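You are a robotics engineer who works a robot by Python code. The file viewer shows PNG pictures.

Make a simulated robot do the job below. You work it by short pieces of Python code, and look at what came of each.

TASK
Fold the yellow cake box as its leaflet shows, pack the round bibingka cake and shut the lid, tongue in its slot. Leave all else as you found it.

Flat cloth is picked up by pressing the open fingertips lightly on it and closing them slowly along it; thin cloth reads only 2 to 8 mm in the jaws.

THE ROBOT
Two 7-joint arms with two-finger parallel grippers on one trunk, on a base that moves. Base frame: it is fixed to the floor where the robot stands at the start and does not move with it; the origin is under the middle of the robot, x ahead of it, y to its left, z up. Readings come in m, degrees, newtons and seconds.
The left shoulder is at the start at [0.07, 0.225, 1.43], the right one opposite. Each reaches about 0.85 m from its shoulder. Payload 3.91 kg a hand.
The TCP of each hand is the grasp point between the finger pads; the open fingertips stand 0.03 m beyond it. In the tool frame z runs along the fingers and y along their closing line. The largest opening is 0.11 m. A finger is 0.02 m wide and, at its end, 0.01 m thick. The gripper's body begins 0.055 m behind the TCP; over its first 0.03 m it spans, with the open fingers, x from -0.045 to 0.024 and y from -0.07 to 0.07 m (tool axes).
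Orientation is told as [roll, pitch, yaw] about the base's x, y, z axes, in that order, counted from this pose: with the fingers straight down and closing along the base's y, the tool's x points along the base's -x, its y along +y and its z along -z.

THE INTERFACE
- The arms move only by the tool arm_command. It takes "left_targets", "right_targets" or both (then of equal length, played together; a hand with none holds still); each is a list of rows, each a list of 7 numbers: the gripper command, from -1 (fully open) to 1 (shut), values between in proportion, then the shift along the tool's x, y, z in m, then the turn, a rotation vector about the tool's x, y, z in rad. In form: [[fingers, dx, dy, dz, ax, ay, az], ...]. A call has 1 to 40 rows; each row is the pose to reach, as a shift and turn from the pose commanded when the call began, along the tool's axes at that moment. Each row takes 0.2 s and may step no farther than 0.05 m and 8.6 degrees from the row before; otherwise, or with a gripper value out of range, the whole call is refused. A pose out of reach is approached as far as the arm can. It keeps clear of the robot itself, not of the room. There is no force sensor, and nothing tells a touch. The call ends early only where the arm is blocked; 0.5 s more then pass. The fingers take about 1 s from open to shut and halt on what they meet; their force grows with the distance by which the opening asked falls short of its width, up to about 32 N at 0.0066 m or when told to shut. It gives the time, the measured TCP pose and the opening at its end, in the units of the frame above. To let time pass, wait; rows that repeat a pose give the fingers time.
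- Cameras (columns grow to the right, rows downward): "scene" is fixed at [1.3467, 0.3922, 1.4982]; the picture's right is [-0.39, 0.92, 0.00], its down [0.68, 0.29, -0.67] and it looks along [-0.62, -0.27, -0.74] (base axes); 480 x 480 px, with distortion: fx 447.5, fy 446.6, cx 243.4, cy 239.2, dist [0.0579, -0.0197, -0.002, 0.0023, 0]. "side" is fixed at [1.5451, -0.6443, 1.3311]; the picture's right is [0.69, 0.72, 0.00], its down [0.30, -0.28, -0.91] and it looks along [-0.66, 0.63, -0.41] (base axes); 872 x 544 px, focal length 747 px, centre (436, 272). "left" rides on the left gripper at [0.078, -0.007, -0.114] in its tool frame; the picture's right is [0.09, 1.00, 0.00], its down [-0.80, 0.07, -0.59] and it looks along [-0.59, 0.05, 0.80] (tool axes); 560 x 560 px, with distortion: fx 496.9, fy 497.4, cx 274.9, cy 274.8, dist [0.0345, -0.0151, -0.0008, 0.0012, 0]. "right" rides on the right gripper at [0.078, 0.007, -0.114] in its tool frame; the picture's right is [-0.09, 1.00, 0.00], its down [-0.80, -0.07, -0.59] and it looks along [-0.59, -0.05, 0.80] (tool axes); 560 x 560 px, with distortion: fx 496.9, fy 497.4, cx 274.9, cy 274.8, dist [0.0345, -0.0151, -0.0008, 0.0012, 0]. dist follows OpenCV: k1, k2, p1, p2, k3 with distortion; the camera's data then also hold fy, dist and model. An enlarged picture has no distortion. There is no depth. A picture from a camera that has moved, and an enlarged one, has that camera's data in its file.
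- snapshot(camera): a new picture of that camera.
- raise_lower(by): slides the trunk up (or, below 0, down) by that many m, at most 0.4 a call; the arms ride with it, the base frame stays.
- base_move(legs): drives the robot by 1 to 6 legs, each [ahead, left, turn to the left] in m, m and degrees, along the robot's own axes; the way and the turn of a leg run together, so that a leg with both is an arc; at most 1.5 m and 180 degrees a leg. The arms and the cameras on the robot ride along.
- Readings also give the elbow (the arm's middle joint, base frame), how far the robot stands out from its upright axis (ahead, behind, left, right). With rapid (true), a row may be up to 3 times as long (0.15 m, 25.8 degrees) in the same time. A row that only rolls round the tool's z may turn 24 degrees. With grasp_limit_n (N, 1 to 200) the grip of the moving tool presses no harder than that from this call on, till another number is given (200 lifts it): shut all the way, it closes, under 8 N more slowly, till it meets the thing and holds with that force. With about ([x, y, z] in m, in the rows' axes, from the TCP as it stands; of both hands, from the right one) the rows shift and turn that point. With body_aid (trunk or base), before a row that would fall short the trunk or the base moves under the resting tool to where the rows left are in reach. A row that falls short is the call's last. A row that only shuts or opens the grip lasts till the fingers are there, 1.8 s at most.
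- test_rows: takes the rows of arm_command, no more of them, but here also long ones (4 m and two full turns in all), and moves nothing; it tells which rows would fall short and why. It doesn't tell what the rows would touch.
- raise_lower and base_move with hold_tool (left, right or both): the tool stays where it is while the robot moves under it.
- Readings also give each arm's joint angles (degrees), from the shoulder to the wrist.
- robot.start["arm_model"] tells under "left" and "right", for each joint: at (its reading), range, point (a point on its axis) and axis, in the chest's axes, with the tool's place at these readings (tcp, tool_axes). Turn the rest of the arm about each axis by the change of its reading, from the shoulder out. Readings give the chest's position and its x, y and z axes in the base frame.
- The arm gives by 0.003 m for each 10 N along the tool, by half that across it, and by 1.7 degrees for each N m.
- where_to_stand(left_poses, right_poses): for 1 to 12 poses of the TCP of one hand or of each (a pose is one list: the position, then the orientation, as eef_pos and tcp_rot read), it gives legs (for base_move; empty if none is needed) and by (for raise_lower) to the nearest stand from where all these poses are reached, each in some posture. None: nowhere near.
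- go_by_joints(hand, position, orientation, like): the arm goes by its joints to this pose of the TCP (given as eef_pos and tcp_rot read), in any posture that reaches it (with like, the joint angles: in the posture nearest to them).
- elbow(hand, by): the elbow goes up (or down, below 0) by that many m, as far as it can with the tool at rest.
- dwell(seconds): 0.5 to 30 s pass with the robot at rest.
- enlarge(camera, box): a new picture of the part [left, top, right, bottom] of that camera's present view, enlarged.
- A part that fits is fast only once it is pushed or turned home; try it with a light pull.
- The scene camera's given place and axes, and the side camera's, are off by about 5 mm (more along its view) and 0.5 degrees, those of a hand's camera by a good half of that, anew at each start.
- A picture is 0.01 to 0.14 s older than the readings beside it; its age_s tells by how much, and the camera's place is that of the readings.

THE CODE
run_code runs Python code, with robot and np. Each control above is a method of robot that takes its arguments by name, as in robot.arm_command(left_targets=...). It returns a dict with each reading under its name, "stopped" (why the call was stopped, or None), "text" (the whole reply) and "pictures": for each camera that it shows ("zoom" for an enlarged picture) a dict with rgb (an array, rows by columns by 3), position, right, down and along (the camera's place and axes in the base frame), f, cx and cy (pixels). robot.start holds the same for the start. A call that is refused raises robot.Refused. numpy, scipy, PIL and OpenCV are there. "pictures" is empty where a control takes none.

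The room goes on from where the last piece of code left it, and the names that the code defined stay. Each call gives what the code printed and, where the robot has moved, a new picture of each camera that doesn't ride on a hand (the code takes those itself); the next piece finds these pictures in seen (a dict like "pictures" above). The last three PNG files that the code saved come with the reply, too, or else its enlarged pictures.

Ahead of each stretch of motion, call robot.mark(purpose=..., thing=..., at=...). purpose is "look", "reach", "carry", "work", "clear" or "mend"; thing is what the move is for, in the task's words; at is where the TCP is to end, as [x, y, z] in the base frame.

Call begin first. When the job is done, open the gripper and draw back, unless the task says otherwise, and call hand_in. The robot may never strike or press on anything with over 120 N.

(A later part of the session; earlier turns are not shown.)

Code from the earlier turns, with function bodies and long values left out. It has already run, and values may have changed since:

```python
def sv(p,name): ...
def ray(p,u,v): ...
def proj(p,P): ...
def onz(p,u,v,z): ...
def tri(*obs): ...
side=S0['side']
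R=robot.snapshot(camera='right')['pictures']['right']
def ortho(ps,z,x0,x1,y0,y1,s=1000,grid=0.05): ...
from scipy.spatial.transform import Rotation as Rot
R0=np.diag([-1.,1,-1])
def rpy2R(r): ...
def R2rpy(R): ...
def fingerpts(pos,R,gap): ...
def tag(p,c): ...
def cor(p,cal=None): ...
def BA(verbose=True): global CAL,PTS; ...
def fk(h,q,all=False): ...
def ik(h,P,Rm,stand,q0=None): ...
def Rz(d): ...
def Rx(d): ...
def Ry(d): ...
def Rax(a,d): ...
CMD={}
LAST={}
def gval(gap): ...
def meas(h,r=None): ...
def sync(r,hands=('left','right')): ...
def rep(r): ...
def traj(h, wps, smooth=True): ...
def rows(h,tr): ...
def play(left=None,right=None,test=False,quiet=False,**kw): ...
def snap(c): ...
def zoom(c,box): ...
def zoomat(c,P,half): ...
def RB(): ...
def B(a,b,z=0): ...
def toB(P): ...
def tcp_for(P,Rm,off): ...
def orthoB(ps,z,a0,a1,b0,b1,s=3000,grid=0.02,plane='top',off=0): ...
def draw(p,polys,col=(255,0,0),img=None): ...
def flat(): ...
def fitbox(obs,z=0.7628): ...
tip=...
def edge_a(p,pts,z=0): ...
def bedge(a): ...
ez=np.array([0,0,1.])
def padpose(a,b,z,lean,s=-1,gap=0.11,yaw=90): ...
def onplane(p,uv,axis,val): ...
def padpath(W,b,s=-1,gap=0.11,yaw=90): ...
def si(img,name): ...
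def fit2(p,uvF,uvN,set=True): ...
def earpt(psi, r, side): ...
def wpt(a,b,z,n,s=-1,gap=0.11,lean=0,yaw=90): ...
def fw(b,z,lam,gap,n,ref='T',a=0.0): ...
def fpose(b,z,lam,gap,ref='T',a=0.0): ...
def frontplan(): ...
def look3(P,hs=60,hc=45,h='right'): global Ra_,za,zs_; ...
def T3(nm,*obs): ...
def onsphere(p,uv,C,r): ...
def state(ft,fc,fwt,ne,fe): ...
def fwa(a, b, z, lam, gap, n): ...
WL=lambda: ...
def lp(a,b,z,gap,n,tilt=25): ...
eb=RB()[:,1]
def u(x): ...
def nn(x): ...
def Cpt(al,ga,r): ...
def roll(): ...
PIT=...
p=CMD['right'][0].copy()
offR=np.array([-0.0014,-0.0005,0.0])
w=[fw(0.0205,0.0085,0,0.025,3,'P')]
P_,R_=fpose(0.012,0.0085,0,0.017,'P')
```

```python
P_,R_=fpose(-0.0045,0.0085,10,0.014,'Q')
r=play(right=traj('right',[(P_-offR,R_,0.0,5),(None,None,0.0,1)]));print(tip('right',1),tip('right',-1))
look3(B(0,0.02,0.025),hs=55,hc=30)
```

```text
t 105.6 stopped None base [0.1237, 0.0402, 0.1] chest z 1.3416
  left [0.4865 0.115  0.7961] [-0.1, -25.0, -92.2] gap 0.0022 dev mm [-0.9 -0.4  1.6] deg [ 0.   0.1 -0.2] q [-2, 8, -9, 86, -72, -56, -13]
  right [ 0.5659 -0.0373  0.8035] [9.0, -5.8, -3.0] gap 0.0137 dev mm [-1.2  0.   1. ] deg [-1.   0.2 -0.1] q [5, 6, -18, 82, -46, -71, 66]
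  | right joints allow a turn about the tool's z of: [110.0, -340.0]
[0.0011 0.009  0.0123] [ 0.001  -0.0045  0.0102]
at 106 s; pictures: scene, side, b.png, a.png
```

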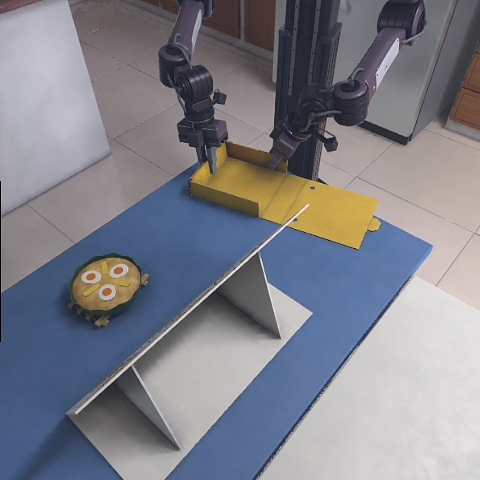

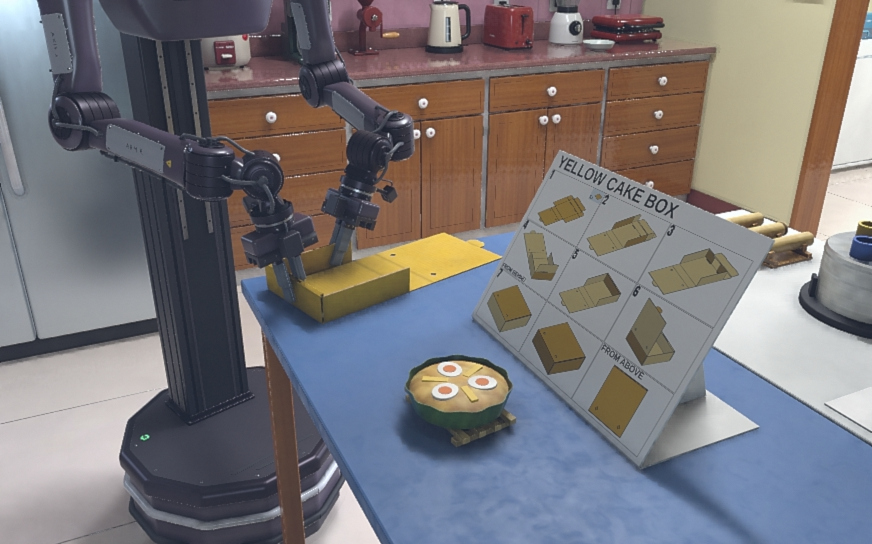

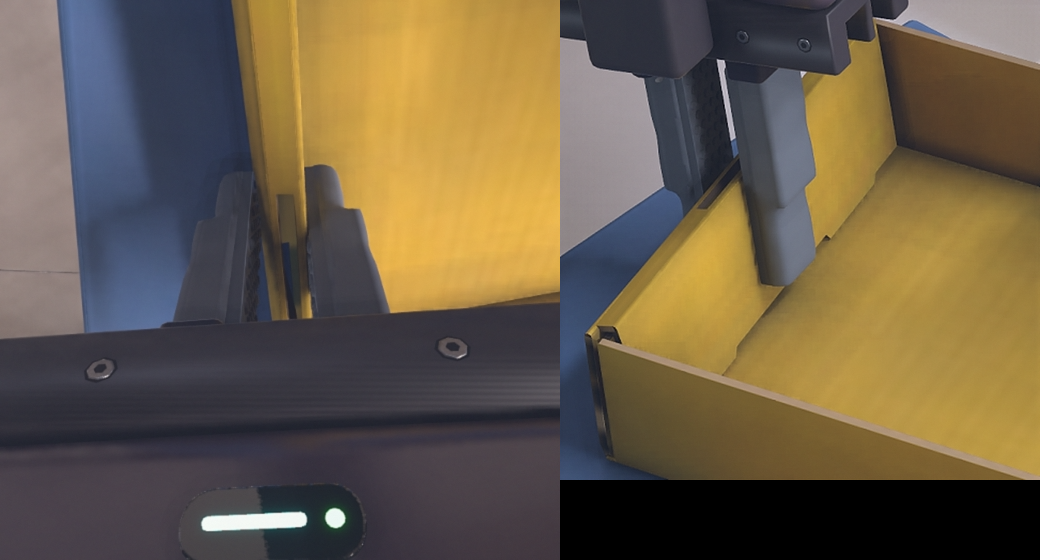

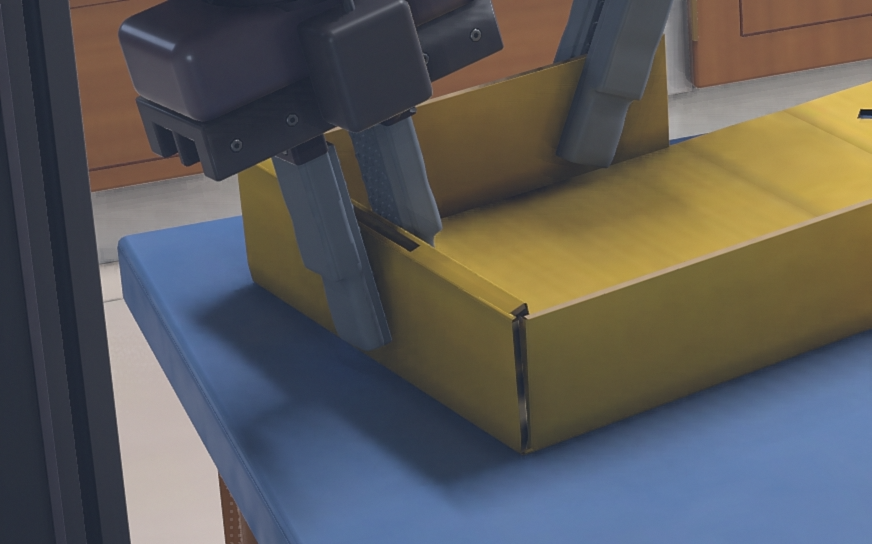

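```python
P_,R_=fpose(-0.0045,0.0098,0,0.0085,'Q')
r=play(right=traj('right',[(P_-offR,R_,0.0,5),(None,None,0.0,1)]));print(tip('right',1),tip('right',-1))
look3(B(0,0.02,0.025),hs=55,hc=30)
```

```text
t 106.9 stopped None base [0.1238, 0.0402, 0.1] chest z 1.3416
  left [0.4867 0.1148 0.7961] [-0.1, -25.0, -92.1] gap 0.0022 dev mm [-0.7 -0.6  1.6] deg [ 0.   0.1 -0.1] q [-2, 8, -9, 86, -72, -56, -13]
  right [ 0.5649 -0.0319  0.8039] [1.3, -6.0, -2.4] gap 0.0126 dev mm [-2.3  2.8  0.8] deg [ 1.3 -0.  -0.3] q [8, 8, -26, 82, -40, -76, 67]
  | right joints allow a turn about the tool's z of: [170.0, -340.0]
[-0.      0.0099  0.0114] [-0.0001 -0.0026  0.0111]
at 107 s; pictures: scene, side, b.png, a.png
```

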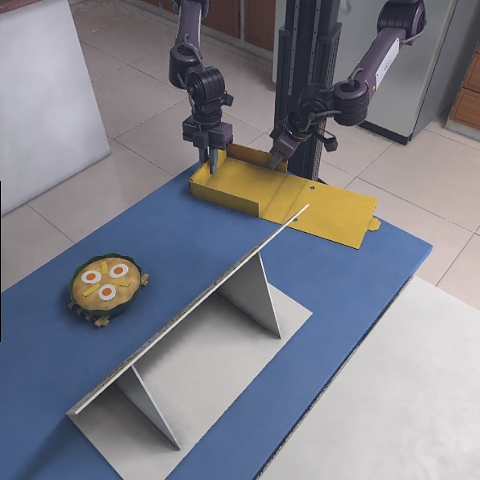

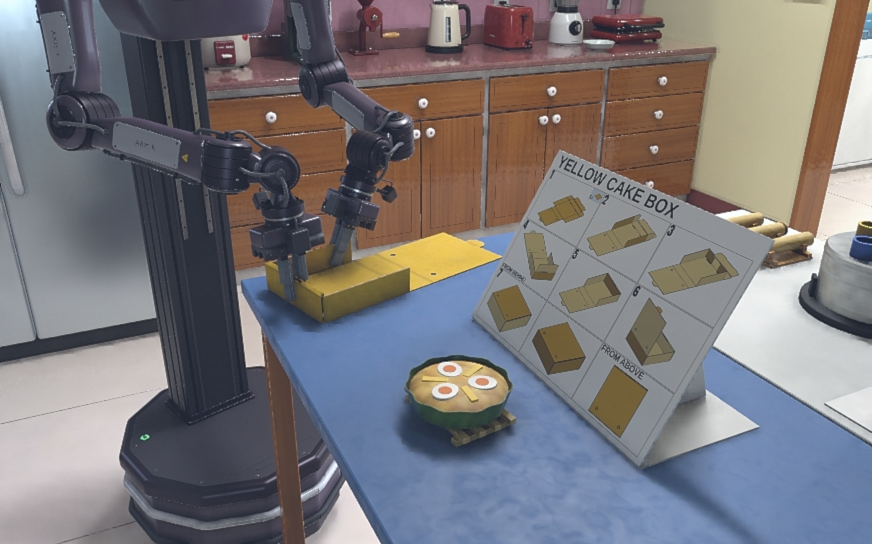

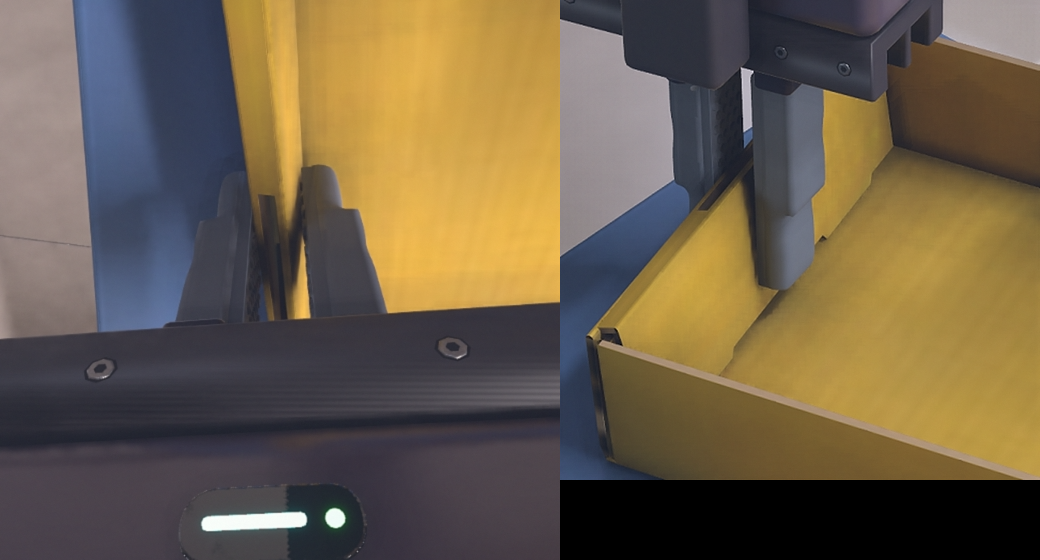

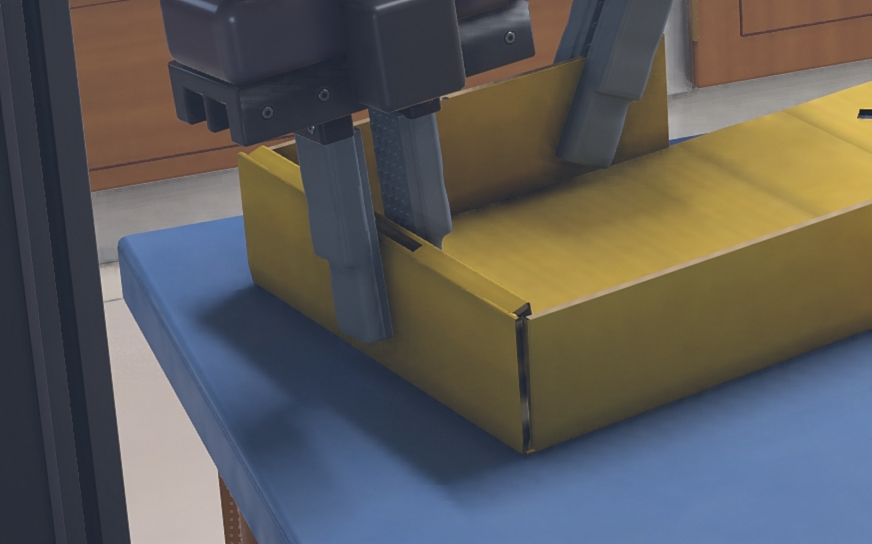

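```python
P_,R_=fpose(-0.0048,0.0098,6.5,0.010,'Q')
r=play(right=traj('right',[(P_-offR,R_,0.0,4),(None,None,0.0,1)]));print(tip('right',1),tip('right',-1))
P_,R_=fpose(-0.0045,0.0095,0.5,0.0085,'Q')
r=play(right=traj('right',[(P_-offR,R_,0.0,4)]));print(tip('right',1),tip('right',-1))
look3(B(0,0.02,0.025),hs=55,hc=30)
```

```text
t 108.3 stopped None base [0.1238, 0.0402, 0.1] chest z 1.3416
  left [0.4866 0.1141 0.7983] [0.0, -24.7, -92.3] gap 0.0022 dev mm [-0.8 -1.3  3.8] deg [ 0.3 -0.  -0.3] q [-2, 8, -9, 86, -72, -56, -13]
  right [ 0.5648 -0.0363  0.8054] [4.4, -6.0, -2.7] gap 0.0107 dev mm [-2.3  1.4  2. ] deg [-2.1  0.1 -0.2] q [6, 7, -22, 82, -42, -74, 66]
  | right joints allow a turn about the tool's z of: [130.0, -340.0]
[0.     0.0062 0.0133] [-0.     -0.0045  0.0124]
t 109.3 stopped None base [0.1237, 0.0402, 0.1] chest z 1.3423
  left [0.4868 0.1135 0.7971] [0.1, -24.9, -92.2] gap 0.0022 dev mm [-0.6 -1.9  2.6] deg [ 0.1 -0.1 -0.2] q [-2, 8, -9, 86, -72, -56, -13]
  right [ 0.5662 -0.0346  0.804 ] [1.2, -5.9, -2.3] gap 0.0093 dev mm [-1.   0.3  1.2] deg [ 0.7  0.1 -0.2] q [8, 8, -26, 82, -40, -77, 67]
  | right joints allow a turn about the tool's z of: [170.0, -340.0]
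[0.0013 0.0056 0.0115] [ 0.0013 -0.0037  0.0113]
at 109 s; pictures: scene, side, b.png, a.png
```

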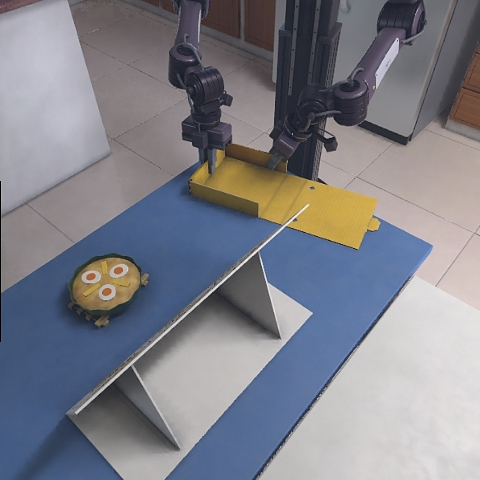

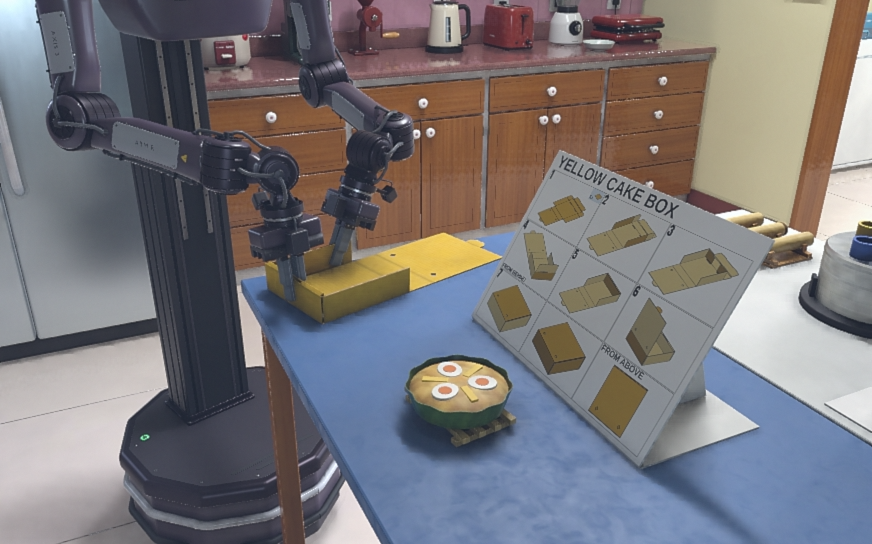

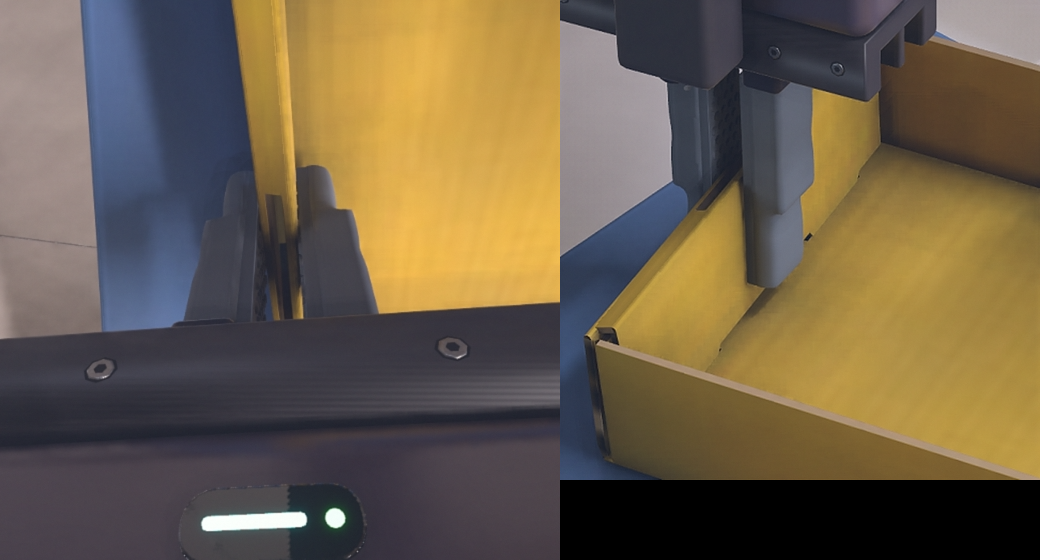

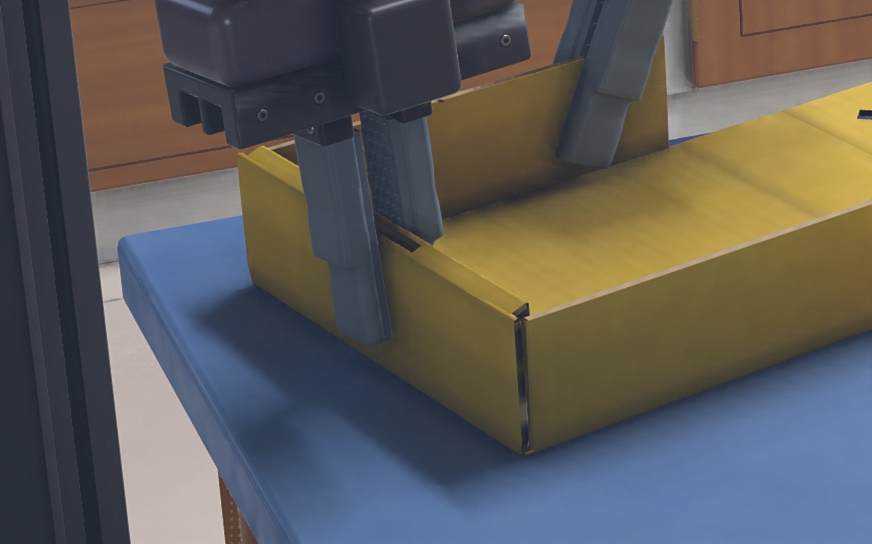

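```python
z2=zoomat('scene',B(0,0.005,0.01),40);z3=zoomat('scene',B(-0.045,0.005,0.005),14);z4=zoomat('side',B(0.08,0.0,0.04),14)
si(np.hstack([z3['rgb'],draw(z3,flat())]),'a.png');sv(z4,'b.png')
```

```text
at 109 s; pictures: a.png, b.png
```

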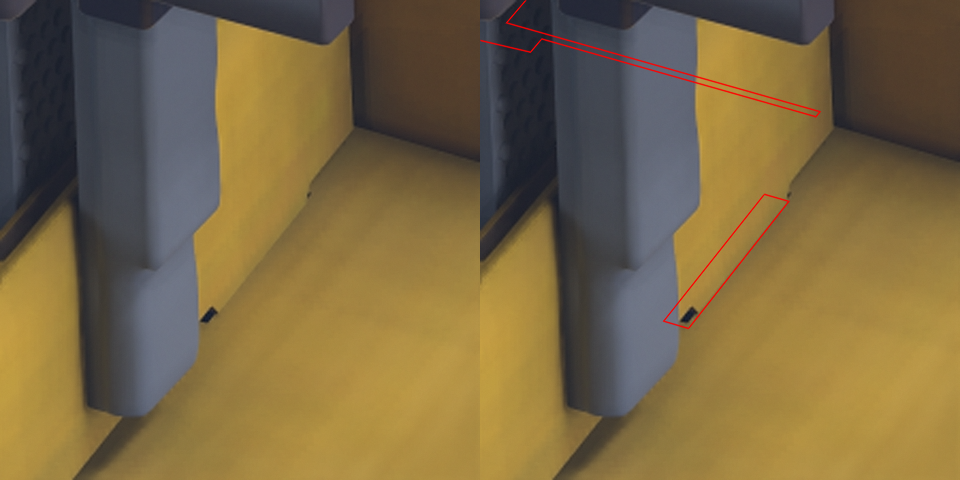

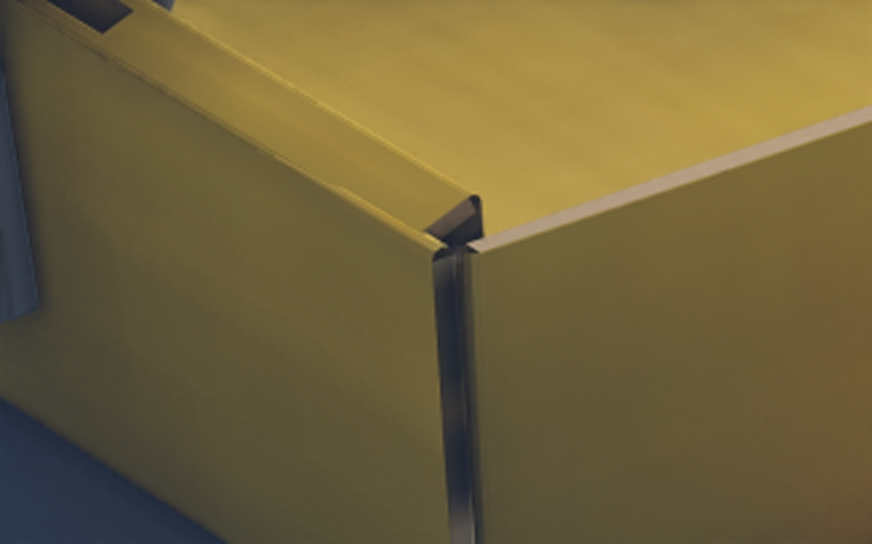

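```python
P_,R_=fpose(-0.0052,0.0085,1.5,0.0085,'Q')
r=play(right=traj('right',[(CMD['right'][0],None,0.016,1),(None,None,0.016,1),(P_-offR,R_,0.016,2),(None,None,0.0,1),(None,None,0.0,2)],smooth=False));print(tip('right',1),tip('right',-1))
z3=zoomat('scene',B(-0.045,0.005,0.005),14);z4=zoomat('side',B(0.08,0.0,0.04),14)
si(np.hstack([z3['rgb'],draw(z3,flat())]),'a.png');sv(z4,'b.png')
```

```text
t 111.8 stopped None base [0.1238, 0.0402, 0.1] chest z 1.3423
  left [0.4866 0.1134 0.7971] [0.1, -24.9, -92.2] gap 0.0022 dev mm [-0.8 -2.   2.6] deg [ 0.1 -0.1 -0.2] q [-2, 8, -9, 86, -72, -56, -13]
  right [ 0.5651 -0.035   0.8018] [1.3, -6.2, -2.1] gap 0.0093 dev mm [-2.1  1.2 -0.1] deg [-0.2 -0.2  0. ] q [8, 8, -26, 82, -39, -76, 67]
  | right joints allow a turn about the tool's z of: [160.0, -340.0]
[0.0003 0.0052 0.0093] [ 0.0003 -0.0041  0.0091]
at 112 s; pictures: scene, side, a.png, b.png
```

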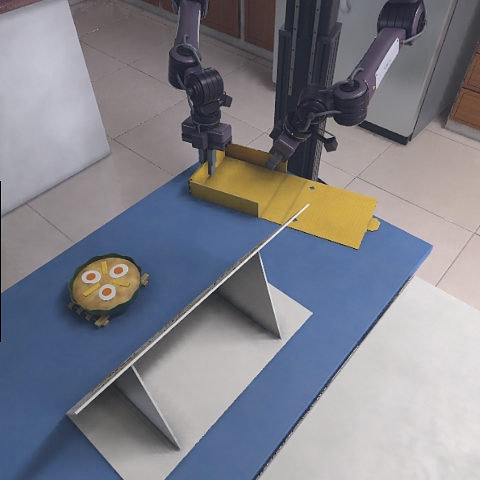

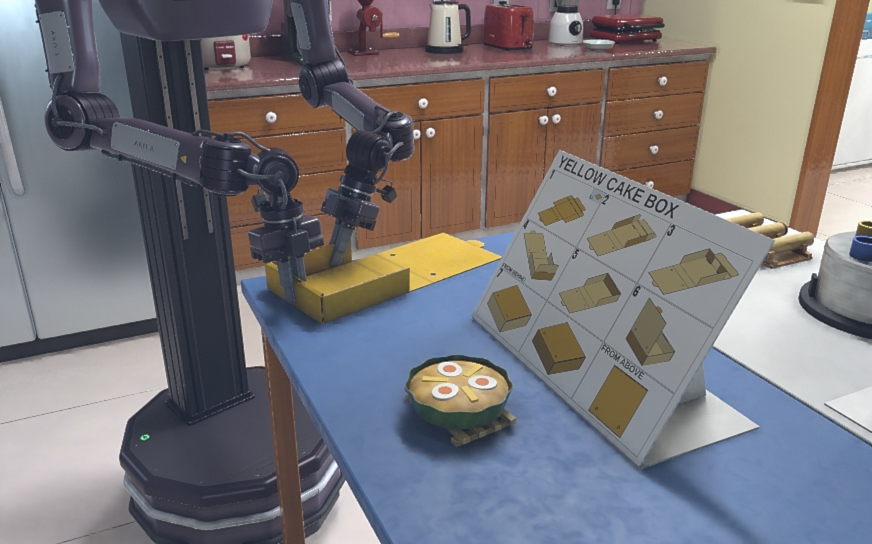

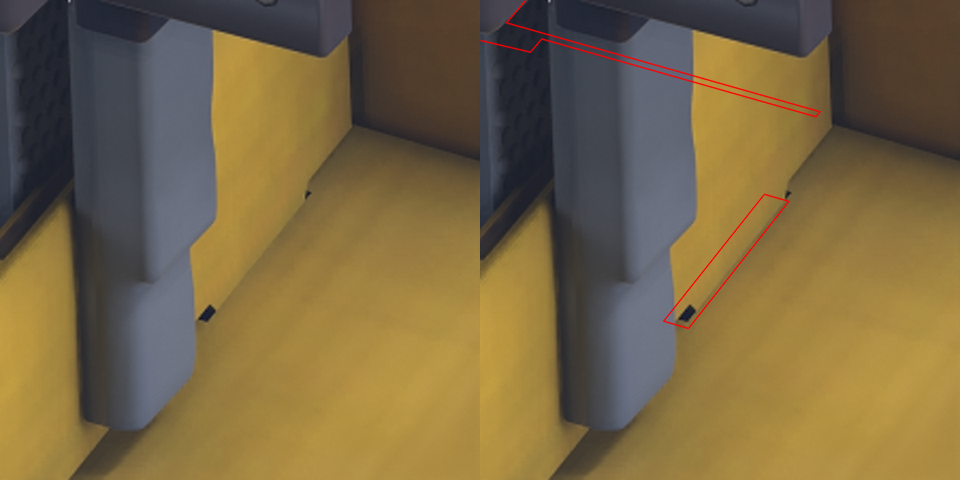

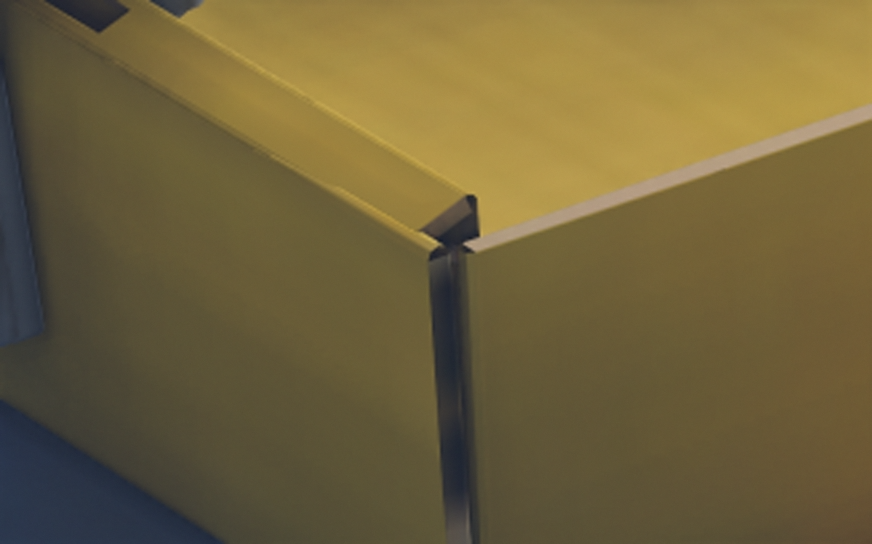

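```python
print('crease2 top',onplane(z4,(472,196),0,0.0835),'crease1 top',onplane(z4,(436,246),0,0.0875),'side top',onplane(z4,(476,252),0,0.0868))
z5=zoomat('scene',B(0.08,0.0,0.04),14);z6=zoom('right',[220,130,340,250])
z7=zoomat('scene',B(0.02,0.005,0.005),14)
si(np.hstack([z5['rgb'],z7['rgb']]),'a.png');sv(z6,'b.png')
```

```text
crease2 top [0.0835 0.0018 0.0508] crease1 top [ 0.0875 -0.0052  0.049 ] side top [ 0.0868 -0.0003  0.0465]
at 112 s; pictures: a.png, b.png
```

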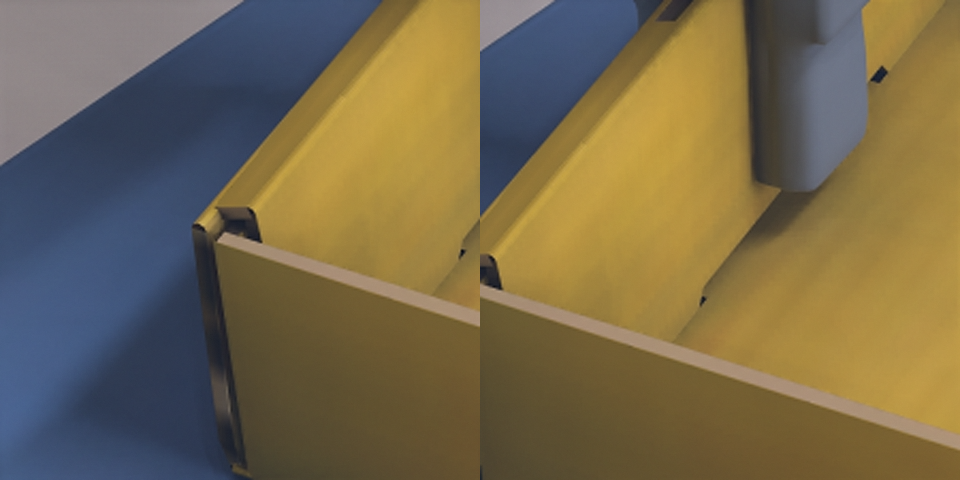

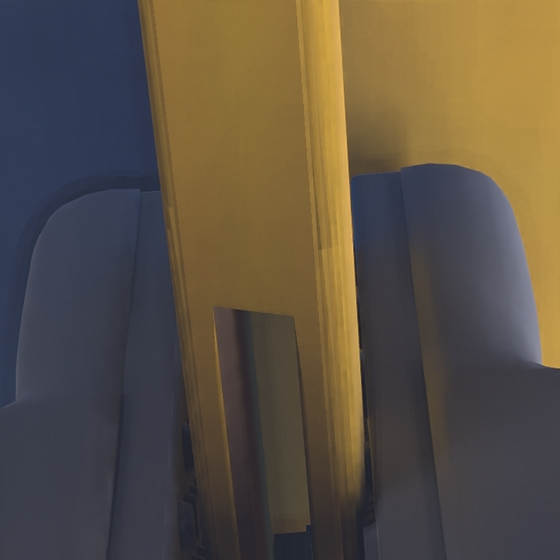

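```python
def cw(a,b,z,gap,n,lam=0,pit=None):
    Rm=RB()@Rx(lam)@Ry(PIT if pit is None else pit)@R0
    return (tcp_for(B(a,b,z),Rm,[0,0,0.03])-offR,Rm,gap,n)
w=[cw(0,0.0,0.010,0.022,1),cw(0,0.0,0.012,0.022,2),cw(0.012,0.0,0.058,0.02,4),cw(0.04,0.001,0.058,0.0,3,pit=-2),cw(0.04,0.001,0.058,0.0,1,pit=-2)]
r=play(right=traj('right',w));print(tip('right',1))
z4=zoomat('side',B(0.08,0.0,0.04),14);z3=zoomat('scene',B(-0.045,0.005,0.005),14)
w=[cw(0.04,0.001,0.0445,0.0,4,pit=-2)]
r=play(right=traj('right',w));print(tip('right',1))
z4b=zoomat('side',B(0.08,0.0,0.04),14);z3b=zoomat('scene',B(-0.045,0.005,0.005),14)
si(np.hstack([z3['rgb'],z3b['rgb']]),'a.png');si(np.vstack([z4['rgb'],z4b['rgb']]),'b.png')
```

```text
t 115.0 stopped None base [0.1238, 0.0402, 0.1] chest z 1.3403
  left [0.4865 0.1137 0.7971] [0.0, -24.9, -92.2] gap 0.0022 dev mm [-0.9 -1.7  2.6] deg [ 0.1 -0.  -0.2] q [-2, 8, -9, 86, -72, -56, -13]
  right [ 0.6058 -0.0349  0.8504] [0.1, -2.0, -1.9] gap 0.0001 dev mm [-2.6 -0.  -0.4] deg [ 0.1 -0.   0.1] q [13, -2, -14, 78, -44, -89, 60]
  | right joints allow a turn about the tool's z of: [190.0, -340.0]
[0.0388 0.0015 0.0576]
t 116.1 stopped None base [0.1237, 0.0402, 0.1] chest z 1.34
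  left [0.4864 0.1137 0.7971] [0.2, -24.9, -92.2] gap 0.0022 dev mm [-1.  -1.7  2.6] deg [ 0.1 -0.2 -0.1] q [-2, 8, -9, 85, -72, -56, -13]
  right [ 0.6064 -0.0349  0.8417] [0.1, -2.0, -1.8] gap 0.0001 dev mm [-2.  -0.   4.4] deg [ 0.1 -0.   0.2] q [14, -1, -15, 76, -43, -87, 60]
  | right joints allow a turn about the tool's z of: [190.0, -340.0]
[0.0394 0.0015 0.0489]
at 116 s; pictures: scene, side, a.png, b.png
```

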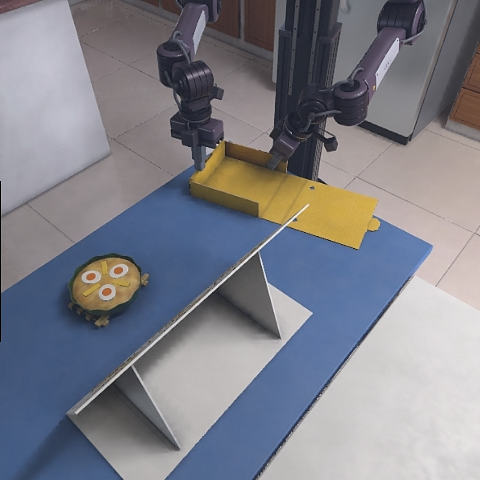

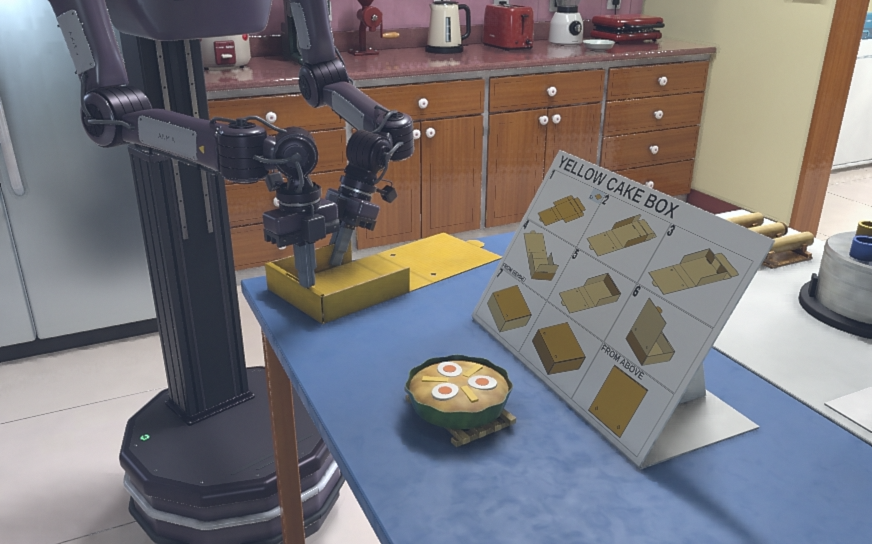

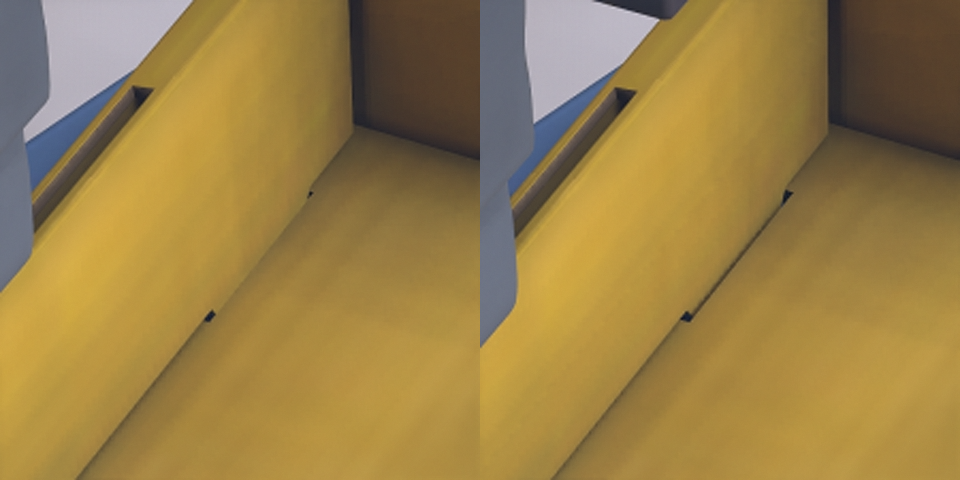

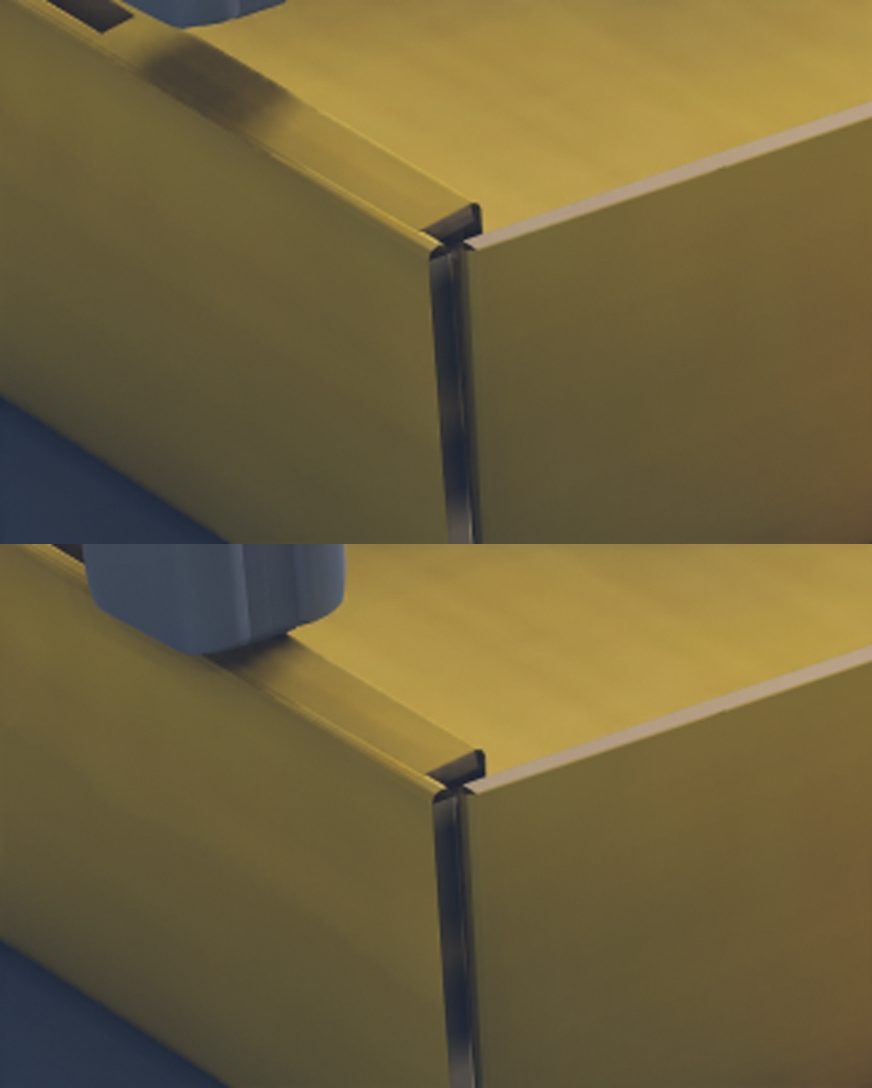

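```python
o1,d1=ray(cor(side),281,400);o2,d2=ray(cor(R),312,12)
A=np.array([d1[:2],-d2[:2]]).T;s_=np.linalg.solve(A,(o2-o1)[:2]);print('leg',o1+d1*s_[0],o2+d2*s_[1])
TAU=20
def cakepose(h,C,hd,g0,z0,tau=None):
    # C: cake's bottom centre, hd: heading; inner pad corner at g0 from the centre, z0 above the cake's bottom
    tau=TAU if tau is None else tau;s=1 if h=='right' else -1
    Rm=Rz(hd)@Rx(s*tau)@Rz(s*90)@R0
    P=np.array(C)+Rz(hd)@np.array([0,-s*g0,z0])
    return tcp_for(P,Rm,[-0.0096,0,0.03]),Rm
D=0.50
C0=np.array([0.1238+D,0.0402,0.7756])
pl_,Rl_=cakepose('left',C0,0,0.068,0.085);pr_,Rr_=cakepose('right',C0,0,0.068,0.085)
p=CMD['left'][0];zl=CMD['left'][1][:,2]
wl=[(p,None,0.03,1),(p+[0,0.002,0.004],None,0.03,2),(p+[0.003,0.012,0.062],None,0.03,4),(pl_,Rl_,0.11,9)]
p=CMD['right'][0]
wr=[(p+[0,-0.003,0.03],None,0.02,3),(pr_,Rr_,0.11,15)]
ex={h:[(*cakepose(h,C0,0,0.044,0.009),0.11,4),(*cakepose(h,C0,0,0.044,-0.005),0.11,2),(*cakepose(h,C0,0,0.044,0.07),0.11,4)] for h in('left','right')}
play(traj('left',wl+[(None,None,None,2)]+ex['left']),traj('right',wr+ex['right']),test=True);
```

```text
leg [ 0.4458 -0.0109  0.5005] [ 0.4458 -0.0109  0.5207]
Traceback (most recent call last):
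  File "code79", line 18, in <module>
    play(traj('left',wl+[(None,None,None,2)]+ex['left']),traj('right',wr+ex['right']),test=True);
    ~~~~^^^^^^^^^^^^^^^^^^^^^^^^^^^^^^^^^^^^^^^^^^^^^^^^^^^^^^^^^^^^^^^^^^^^^^^^^^^^^^^^^^^^^^^^
  File "code12", line 44, in play
    assert dp<0.05 and (da<8.55 or (roll and da<24)),(h,i,dp,da);pp,Rp=p,Rm
           ^^^^^^^^^^^^^^^^^^^^^^^^^^^^^^^^^^^^^^^^^
AssertionError: ('right', 8, np.float64(0.002242632247524885), np.float64(8.657784425952357))
at 116 s; pictures: none, as the robot has not moved
```

```python
wr=[(p+[0,-0.003,0.03],None,0.02,3),(pr_,Rr_,0.11,16)]
t=play(traj('left',wl+[(None,None,None,3)]+ex['left']),traj('right',wr+ex['right']),test=True)
```

```text
Traceback (most recent call last):
  File "code80", line 2, in <module>
    t=play(traj('left',wl+[(None,None,None,3)]+ex['left']),traj('right',wr+ex['right']),test=True)
  File "code12", line 44, in play
    assert dp<0.05 and (da<8.55 or (roll and da<24)),(h,i,dp,da);pp,Rp=p,Rm
           ^^^^^^^^^^^^^^^^^^^^^^^^^^^^^^^^^^^^^^^^^
AssertionError: ('right', 10, np.float64(0.001976012514902477), np.float64(8.706420173939732))
at 116 s; pictures: none, as the robot has not moved
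```

```python
def flow(h,wps,vmax=0.035,amax=7.8,n=None):
    K=20;fine=[tuple(CMD[h])]+traj(h,[(a,b,c,k*K) for a,b,c,k in wps])
    c=[0]
    for (p0,R0_,g0),(p1,R1_,g1) in zip(fine[:-1],fine[1:]):
        c.append(c[-1]+max(np.linalg.norm(p1-p0)/vmax,np.degrees(Rot.from_matrix(R1_@R0_.T).magnitude())/amax,abs(g1-g0)/0.025,1e-6))
    c=np.array(c);m=n or int(np.ceil(c[-1]+1.6))
    v=np.ones(m)
    if m>=5: v[0]=0.45;v[1]=0.85;v[-1]=0.35;v[-2]=0.75
    s=np.cumsum(v)/v.sum()*c[-1]
    out=[fine[min(int(np.searchsorted(c,x-1e-9)),len(fine)-1)] for x in s];out[-1]=fine[-1]
    return out
p=CMD['left'][0]
hold=[(p,CMD['left'][1],0.03)]*2
wl=[(p+[0,0.001,0.002],None,0.03,1),(p+[0.003,0.012,0.062],None,0.03,4),(pl_,Rl_,0.11,9)]
g_=CMD['left'][2];CMD['left'][2]=0.03
tr_=flow('right',wr);tl=hold+flow('left',wl,n=len(tr_)-2);CMD['left'][2]=g_
def cont(h,last,wps,**k):
    sv_=CMD[h];CMD[h]=list(last);t=traj(h,wps,**k);CMD[h]=sv_;return t
print(len(tl),len(tr_))
t=play(tl+cont('left',tl[-1],ex['left']),tr_+cont('right',tr_[-1],ex['right']),test=True)
```

```text
15 15
TEST right hand would fall short: row 12, 13, 14, 15 (row 12: the arm would meet the robot's body; short by 0.001 m and 6.0 degrees; another posture of the arm reaches the last pose; with body_aid the robot looks for a place from which the rows are in reach)
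at 116 s; pictures: scene, side
```

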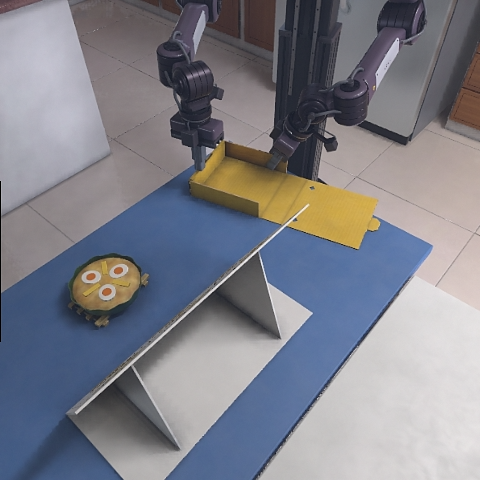

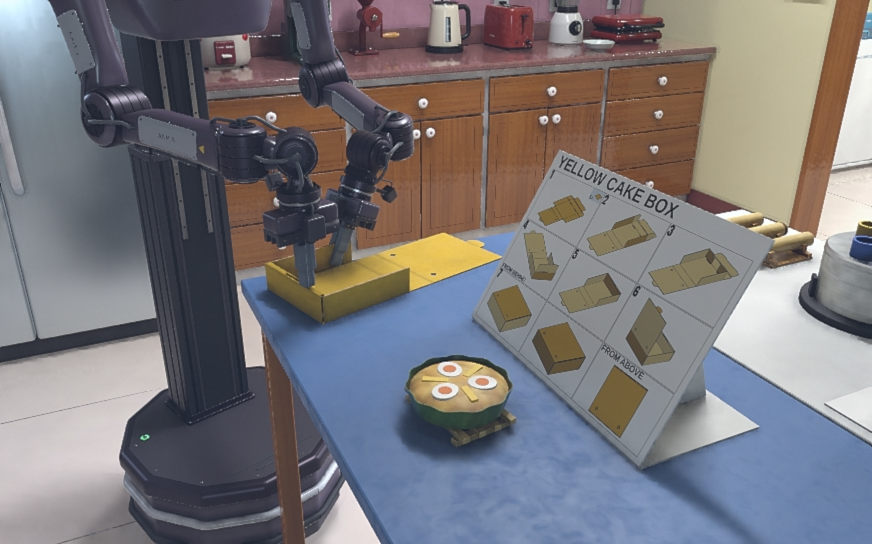

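```python
p=CMD['right'][0]
for z0,mid in((0.065,None),(0.085,Rx(18)@Rz(30)@R0),(0.085,Rx(5)@Ry(-10)@Rz(55)@R0),(0.065,Rx(15)@Ry(-10)@Rz(45)@R0)):
    pr_,Rr_=cakepose('right',C0,0,0.068,z0)
    wr=[(p+[0,-0.003,0.022],None,0.02,3)]+([((p+pr_)/2+[0,0,0.01],mid,0.06,8)] if mid is not None else [])+[(pr_,Rr_,0.11,8 if mid is not None else 16)]
    tr_=flow('right',wr)
    print(z0,len(tr_));t=play(tl,tr_+cont('right',tr_[-1],ex['right']),test=True)
```

```text
0.065 15
TEST every row is in reach
0.085 15
TEST right hand would fall short: row 7, 8, 9, 10, 11, 12, 13, 14, 15 (row 7: the arm would meet the robot's body; short by 0.003 m and 8.0 degrees; another posture of the arm reaches the last pose; with body_aid the robot looks for a place from which the rows are in reach)
0.085 15
TEST every row is in reach
0.065 15
TEST every row is in reach
at 116 s; pictures: scene, side
```

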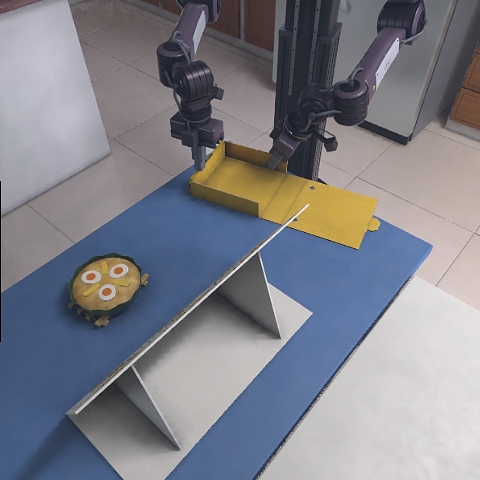

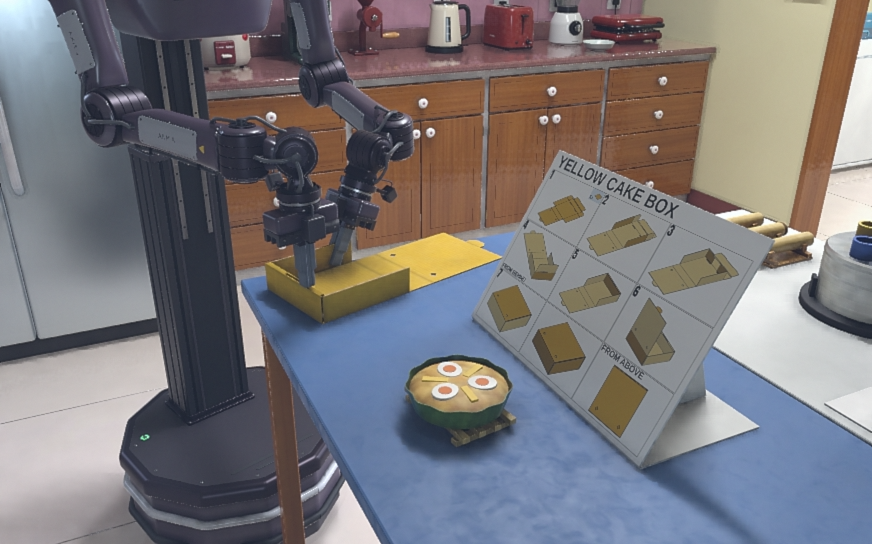

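```python
pr_,Rr_=cakepose('right',C0,0,0.068,0.085)
wr=[(p+[0,-0.003,0.022],None,0.02,3),((p+pr_)/2+[0,0,0.01],Rx(5)@Ry(-10)@Rz(55)@R0,0.06,8),(pr_,Rr_,0.11,8)]
tr_=flow('right',wr)
robot.mark(purpose='clear',thing='yellow cake box (tray folded)',at=pr_.tolist())
r=play(tl,tr_)
zs_=zoomat('scene',B(0,0.16,0.02),100);za=zoomat('side',B(0,0.12,0.03),75)
si(draw(zs_,WL()),'a.png');si(draw(za,WL()),'b.png')
si(np.hstack([snap('left')['rgb'],snap('right')['rgb']]),'c.png')
```

```text
t 120.0 stopped None base [0.1238, 0.0402, 0.1] chest z 1.3407
  left [0.6228 0.1252 0.8872] [-0.1, -19.7, -89.7] gap 0.11 dev mm [-1.  -2.3  1.7] deg [0.3 0.1 0.3] q [42, 26, -51, 74, -76, -26, 25]
  right [ 0.6215 -0.048   0.8862] [-0.2, -20.0, 90.2] gap 0.1096 dev mm [-2.3 -0.9  0.7] deg [ 0.  -0.2  0.1] q [32, 18, -30, 71, -84, -42, 16]
  | left joints allow a turn about the tool's z of: [240.0, -150.0]
  | right joints allow a turn about the tool's z of: [150.0, -240.0]
at 120 s; pictures: scene, side, a.png, b.png, c.png
```

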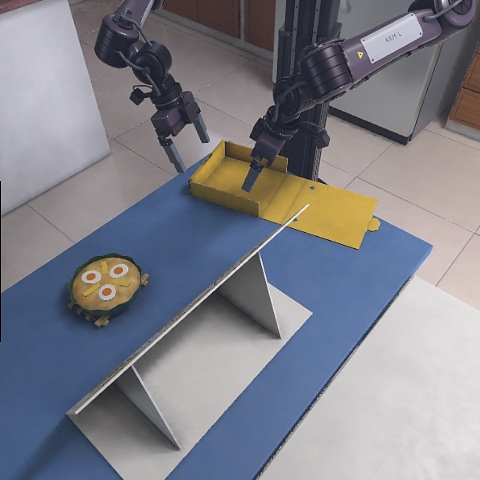

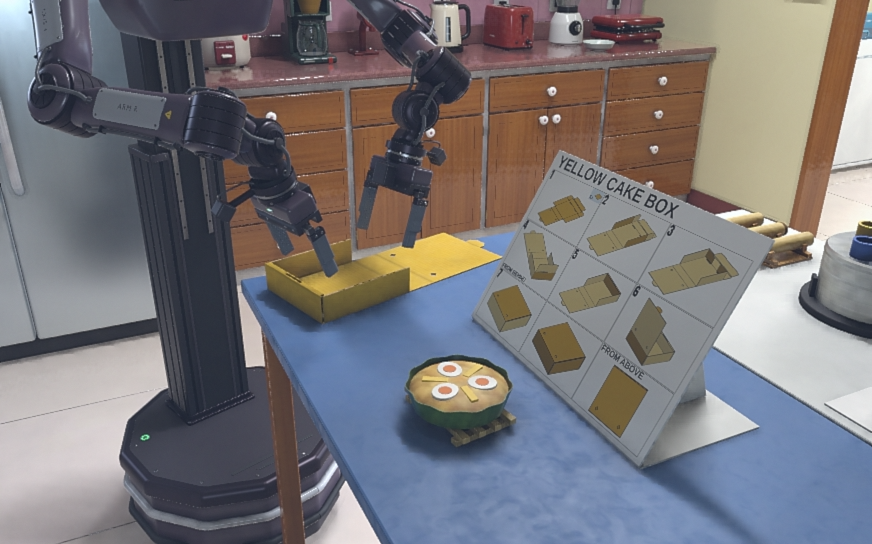

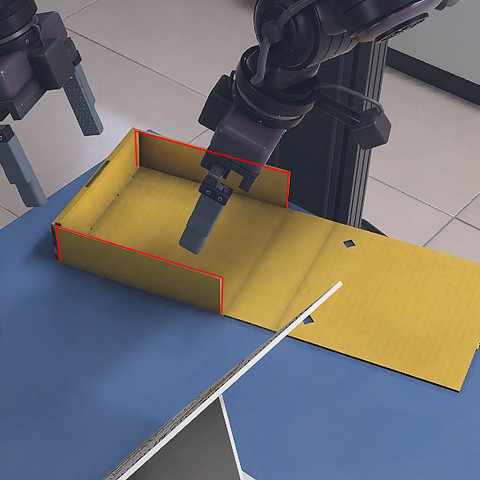

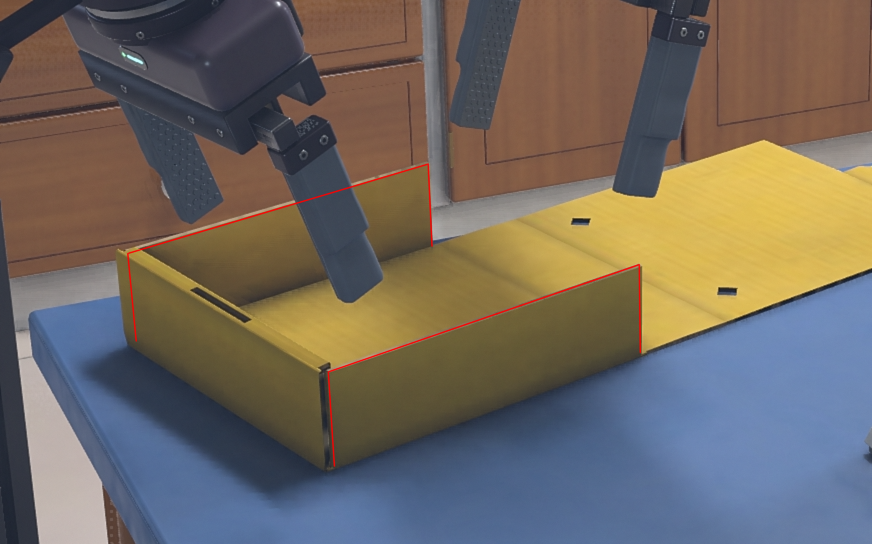

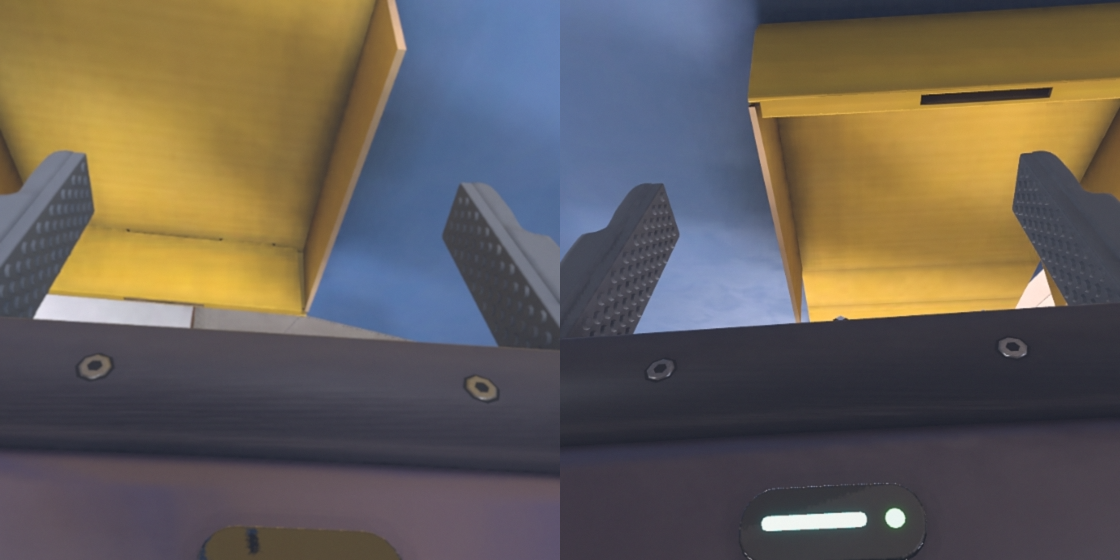

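```python
def legs_to(start,wps):
    x,y,h=start;out=[]
    for X,Y,H in wps:
        th=np.radians(H-h);c=Rz(-(h+(H-h)/2))[:2,:2]@np.array([X-x,Y-y])/(np.sinc(th/2/np.pi))
        out.append([float(c[0]),float(c[1]),float(H-h)]);x,y,h=X,Y,H
    return out
CK=np.array([0.9716,-0.0556,0.7756]);HD=88
def ride(r,r0):
    # carry the commanded poses along with the base
    a=np.array(r0['robot x, y, heading']);b=np.array(r['robot x, y, heading']);Rm=Rz(b[2]-a[2])
    for h in CMD: CMD[h]=[np.r_[b[:2],0]+Rm@(CMD[h][0]-np.r_[a[:2],0]),Rm@CMD[h][1],CMD[h][2]]
r0=LAST['r']
tgt=CK[:2]-(Rz(HD)@np.array([0.4985,-0.0015,0]))[:2]
lg=legs_to(r0['robot x, y, heading'],[(0.17,-0.40,40),(tgt[0],tgt[1],HD)]);print(lg,tgt)
robot.mark(purpose='reach',thing='round bibingka cake',at=[CK[0],CK[1],0.887])
r=robot.base_move(legs=lg);ride(r,r0);rep(r)
Lc=snap('left');Rc=snap('right');si(np.hstack([Lc['rgb'],Rc['rgb']]),'c.png')
```

```text
[[-0.10972188137710479, -0.43816049610972085, 39.9], [0.21104828885132404, -0.7938995777982848, 48.0]] [ 0.9527 -0.5537]
t 127.3 stopped None base [0.9592, -0.5446, 88.7] chest z 1.342
  left [ 0.8863 -0.0375  0.8855] [-0.1, -19.7, -1.1] gap 0.11 dev mm [ 2.1  5.1 -0. ] deg [-0.1  0.3  0.3] q [42, 26, -51, 74, -76, -26, 25]
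  right [ 1.0597 -0.0413  0.8849] [-0.2, -20.0, 178.7] gap 0.1096 dev mm [ 1.   5.6 -0.6] deg [ 0.2 -0.   0. ] q [32, 18, -30, 71, -84, -42, 16]
  | cut short: leg 2
at 127 s; pictures: scene, side, c.png
```

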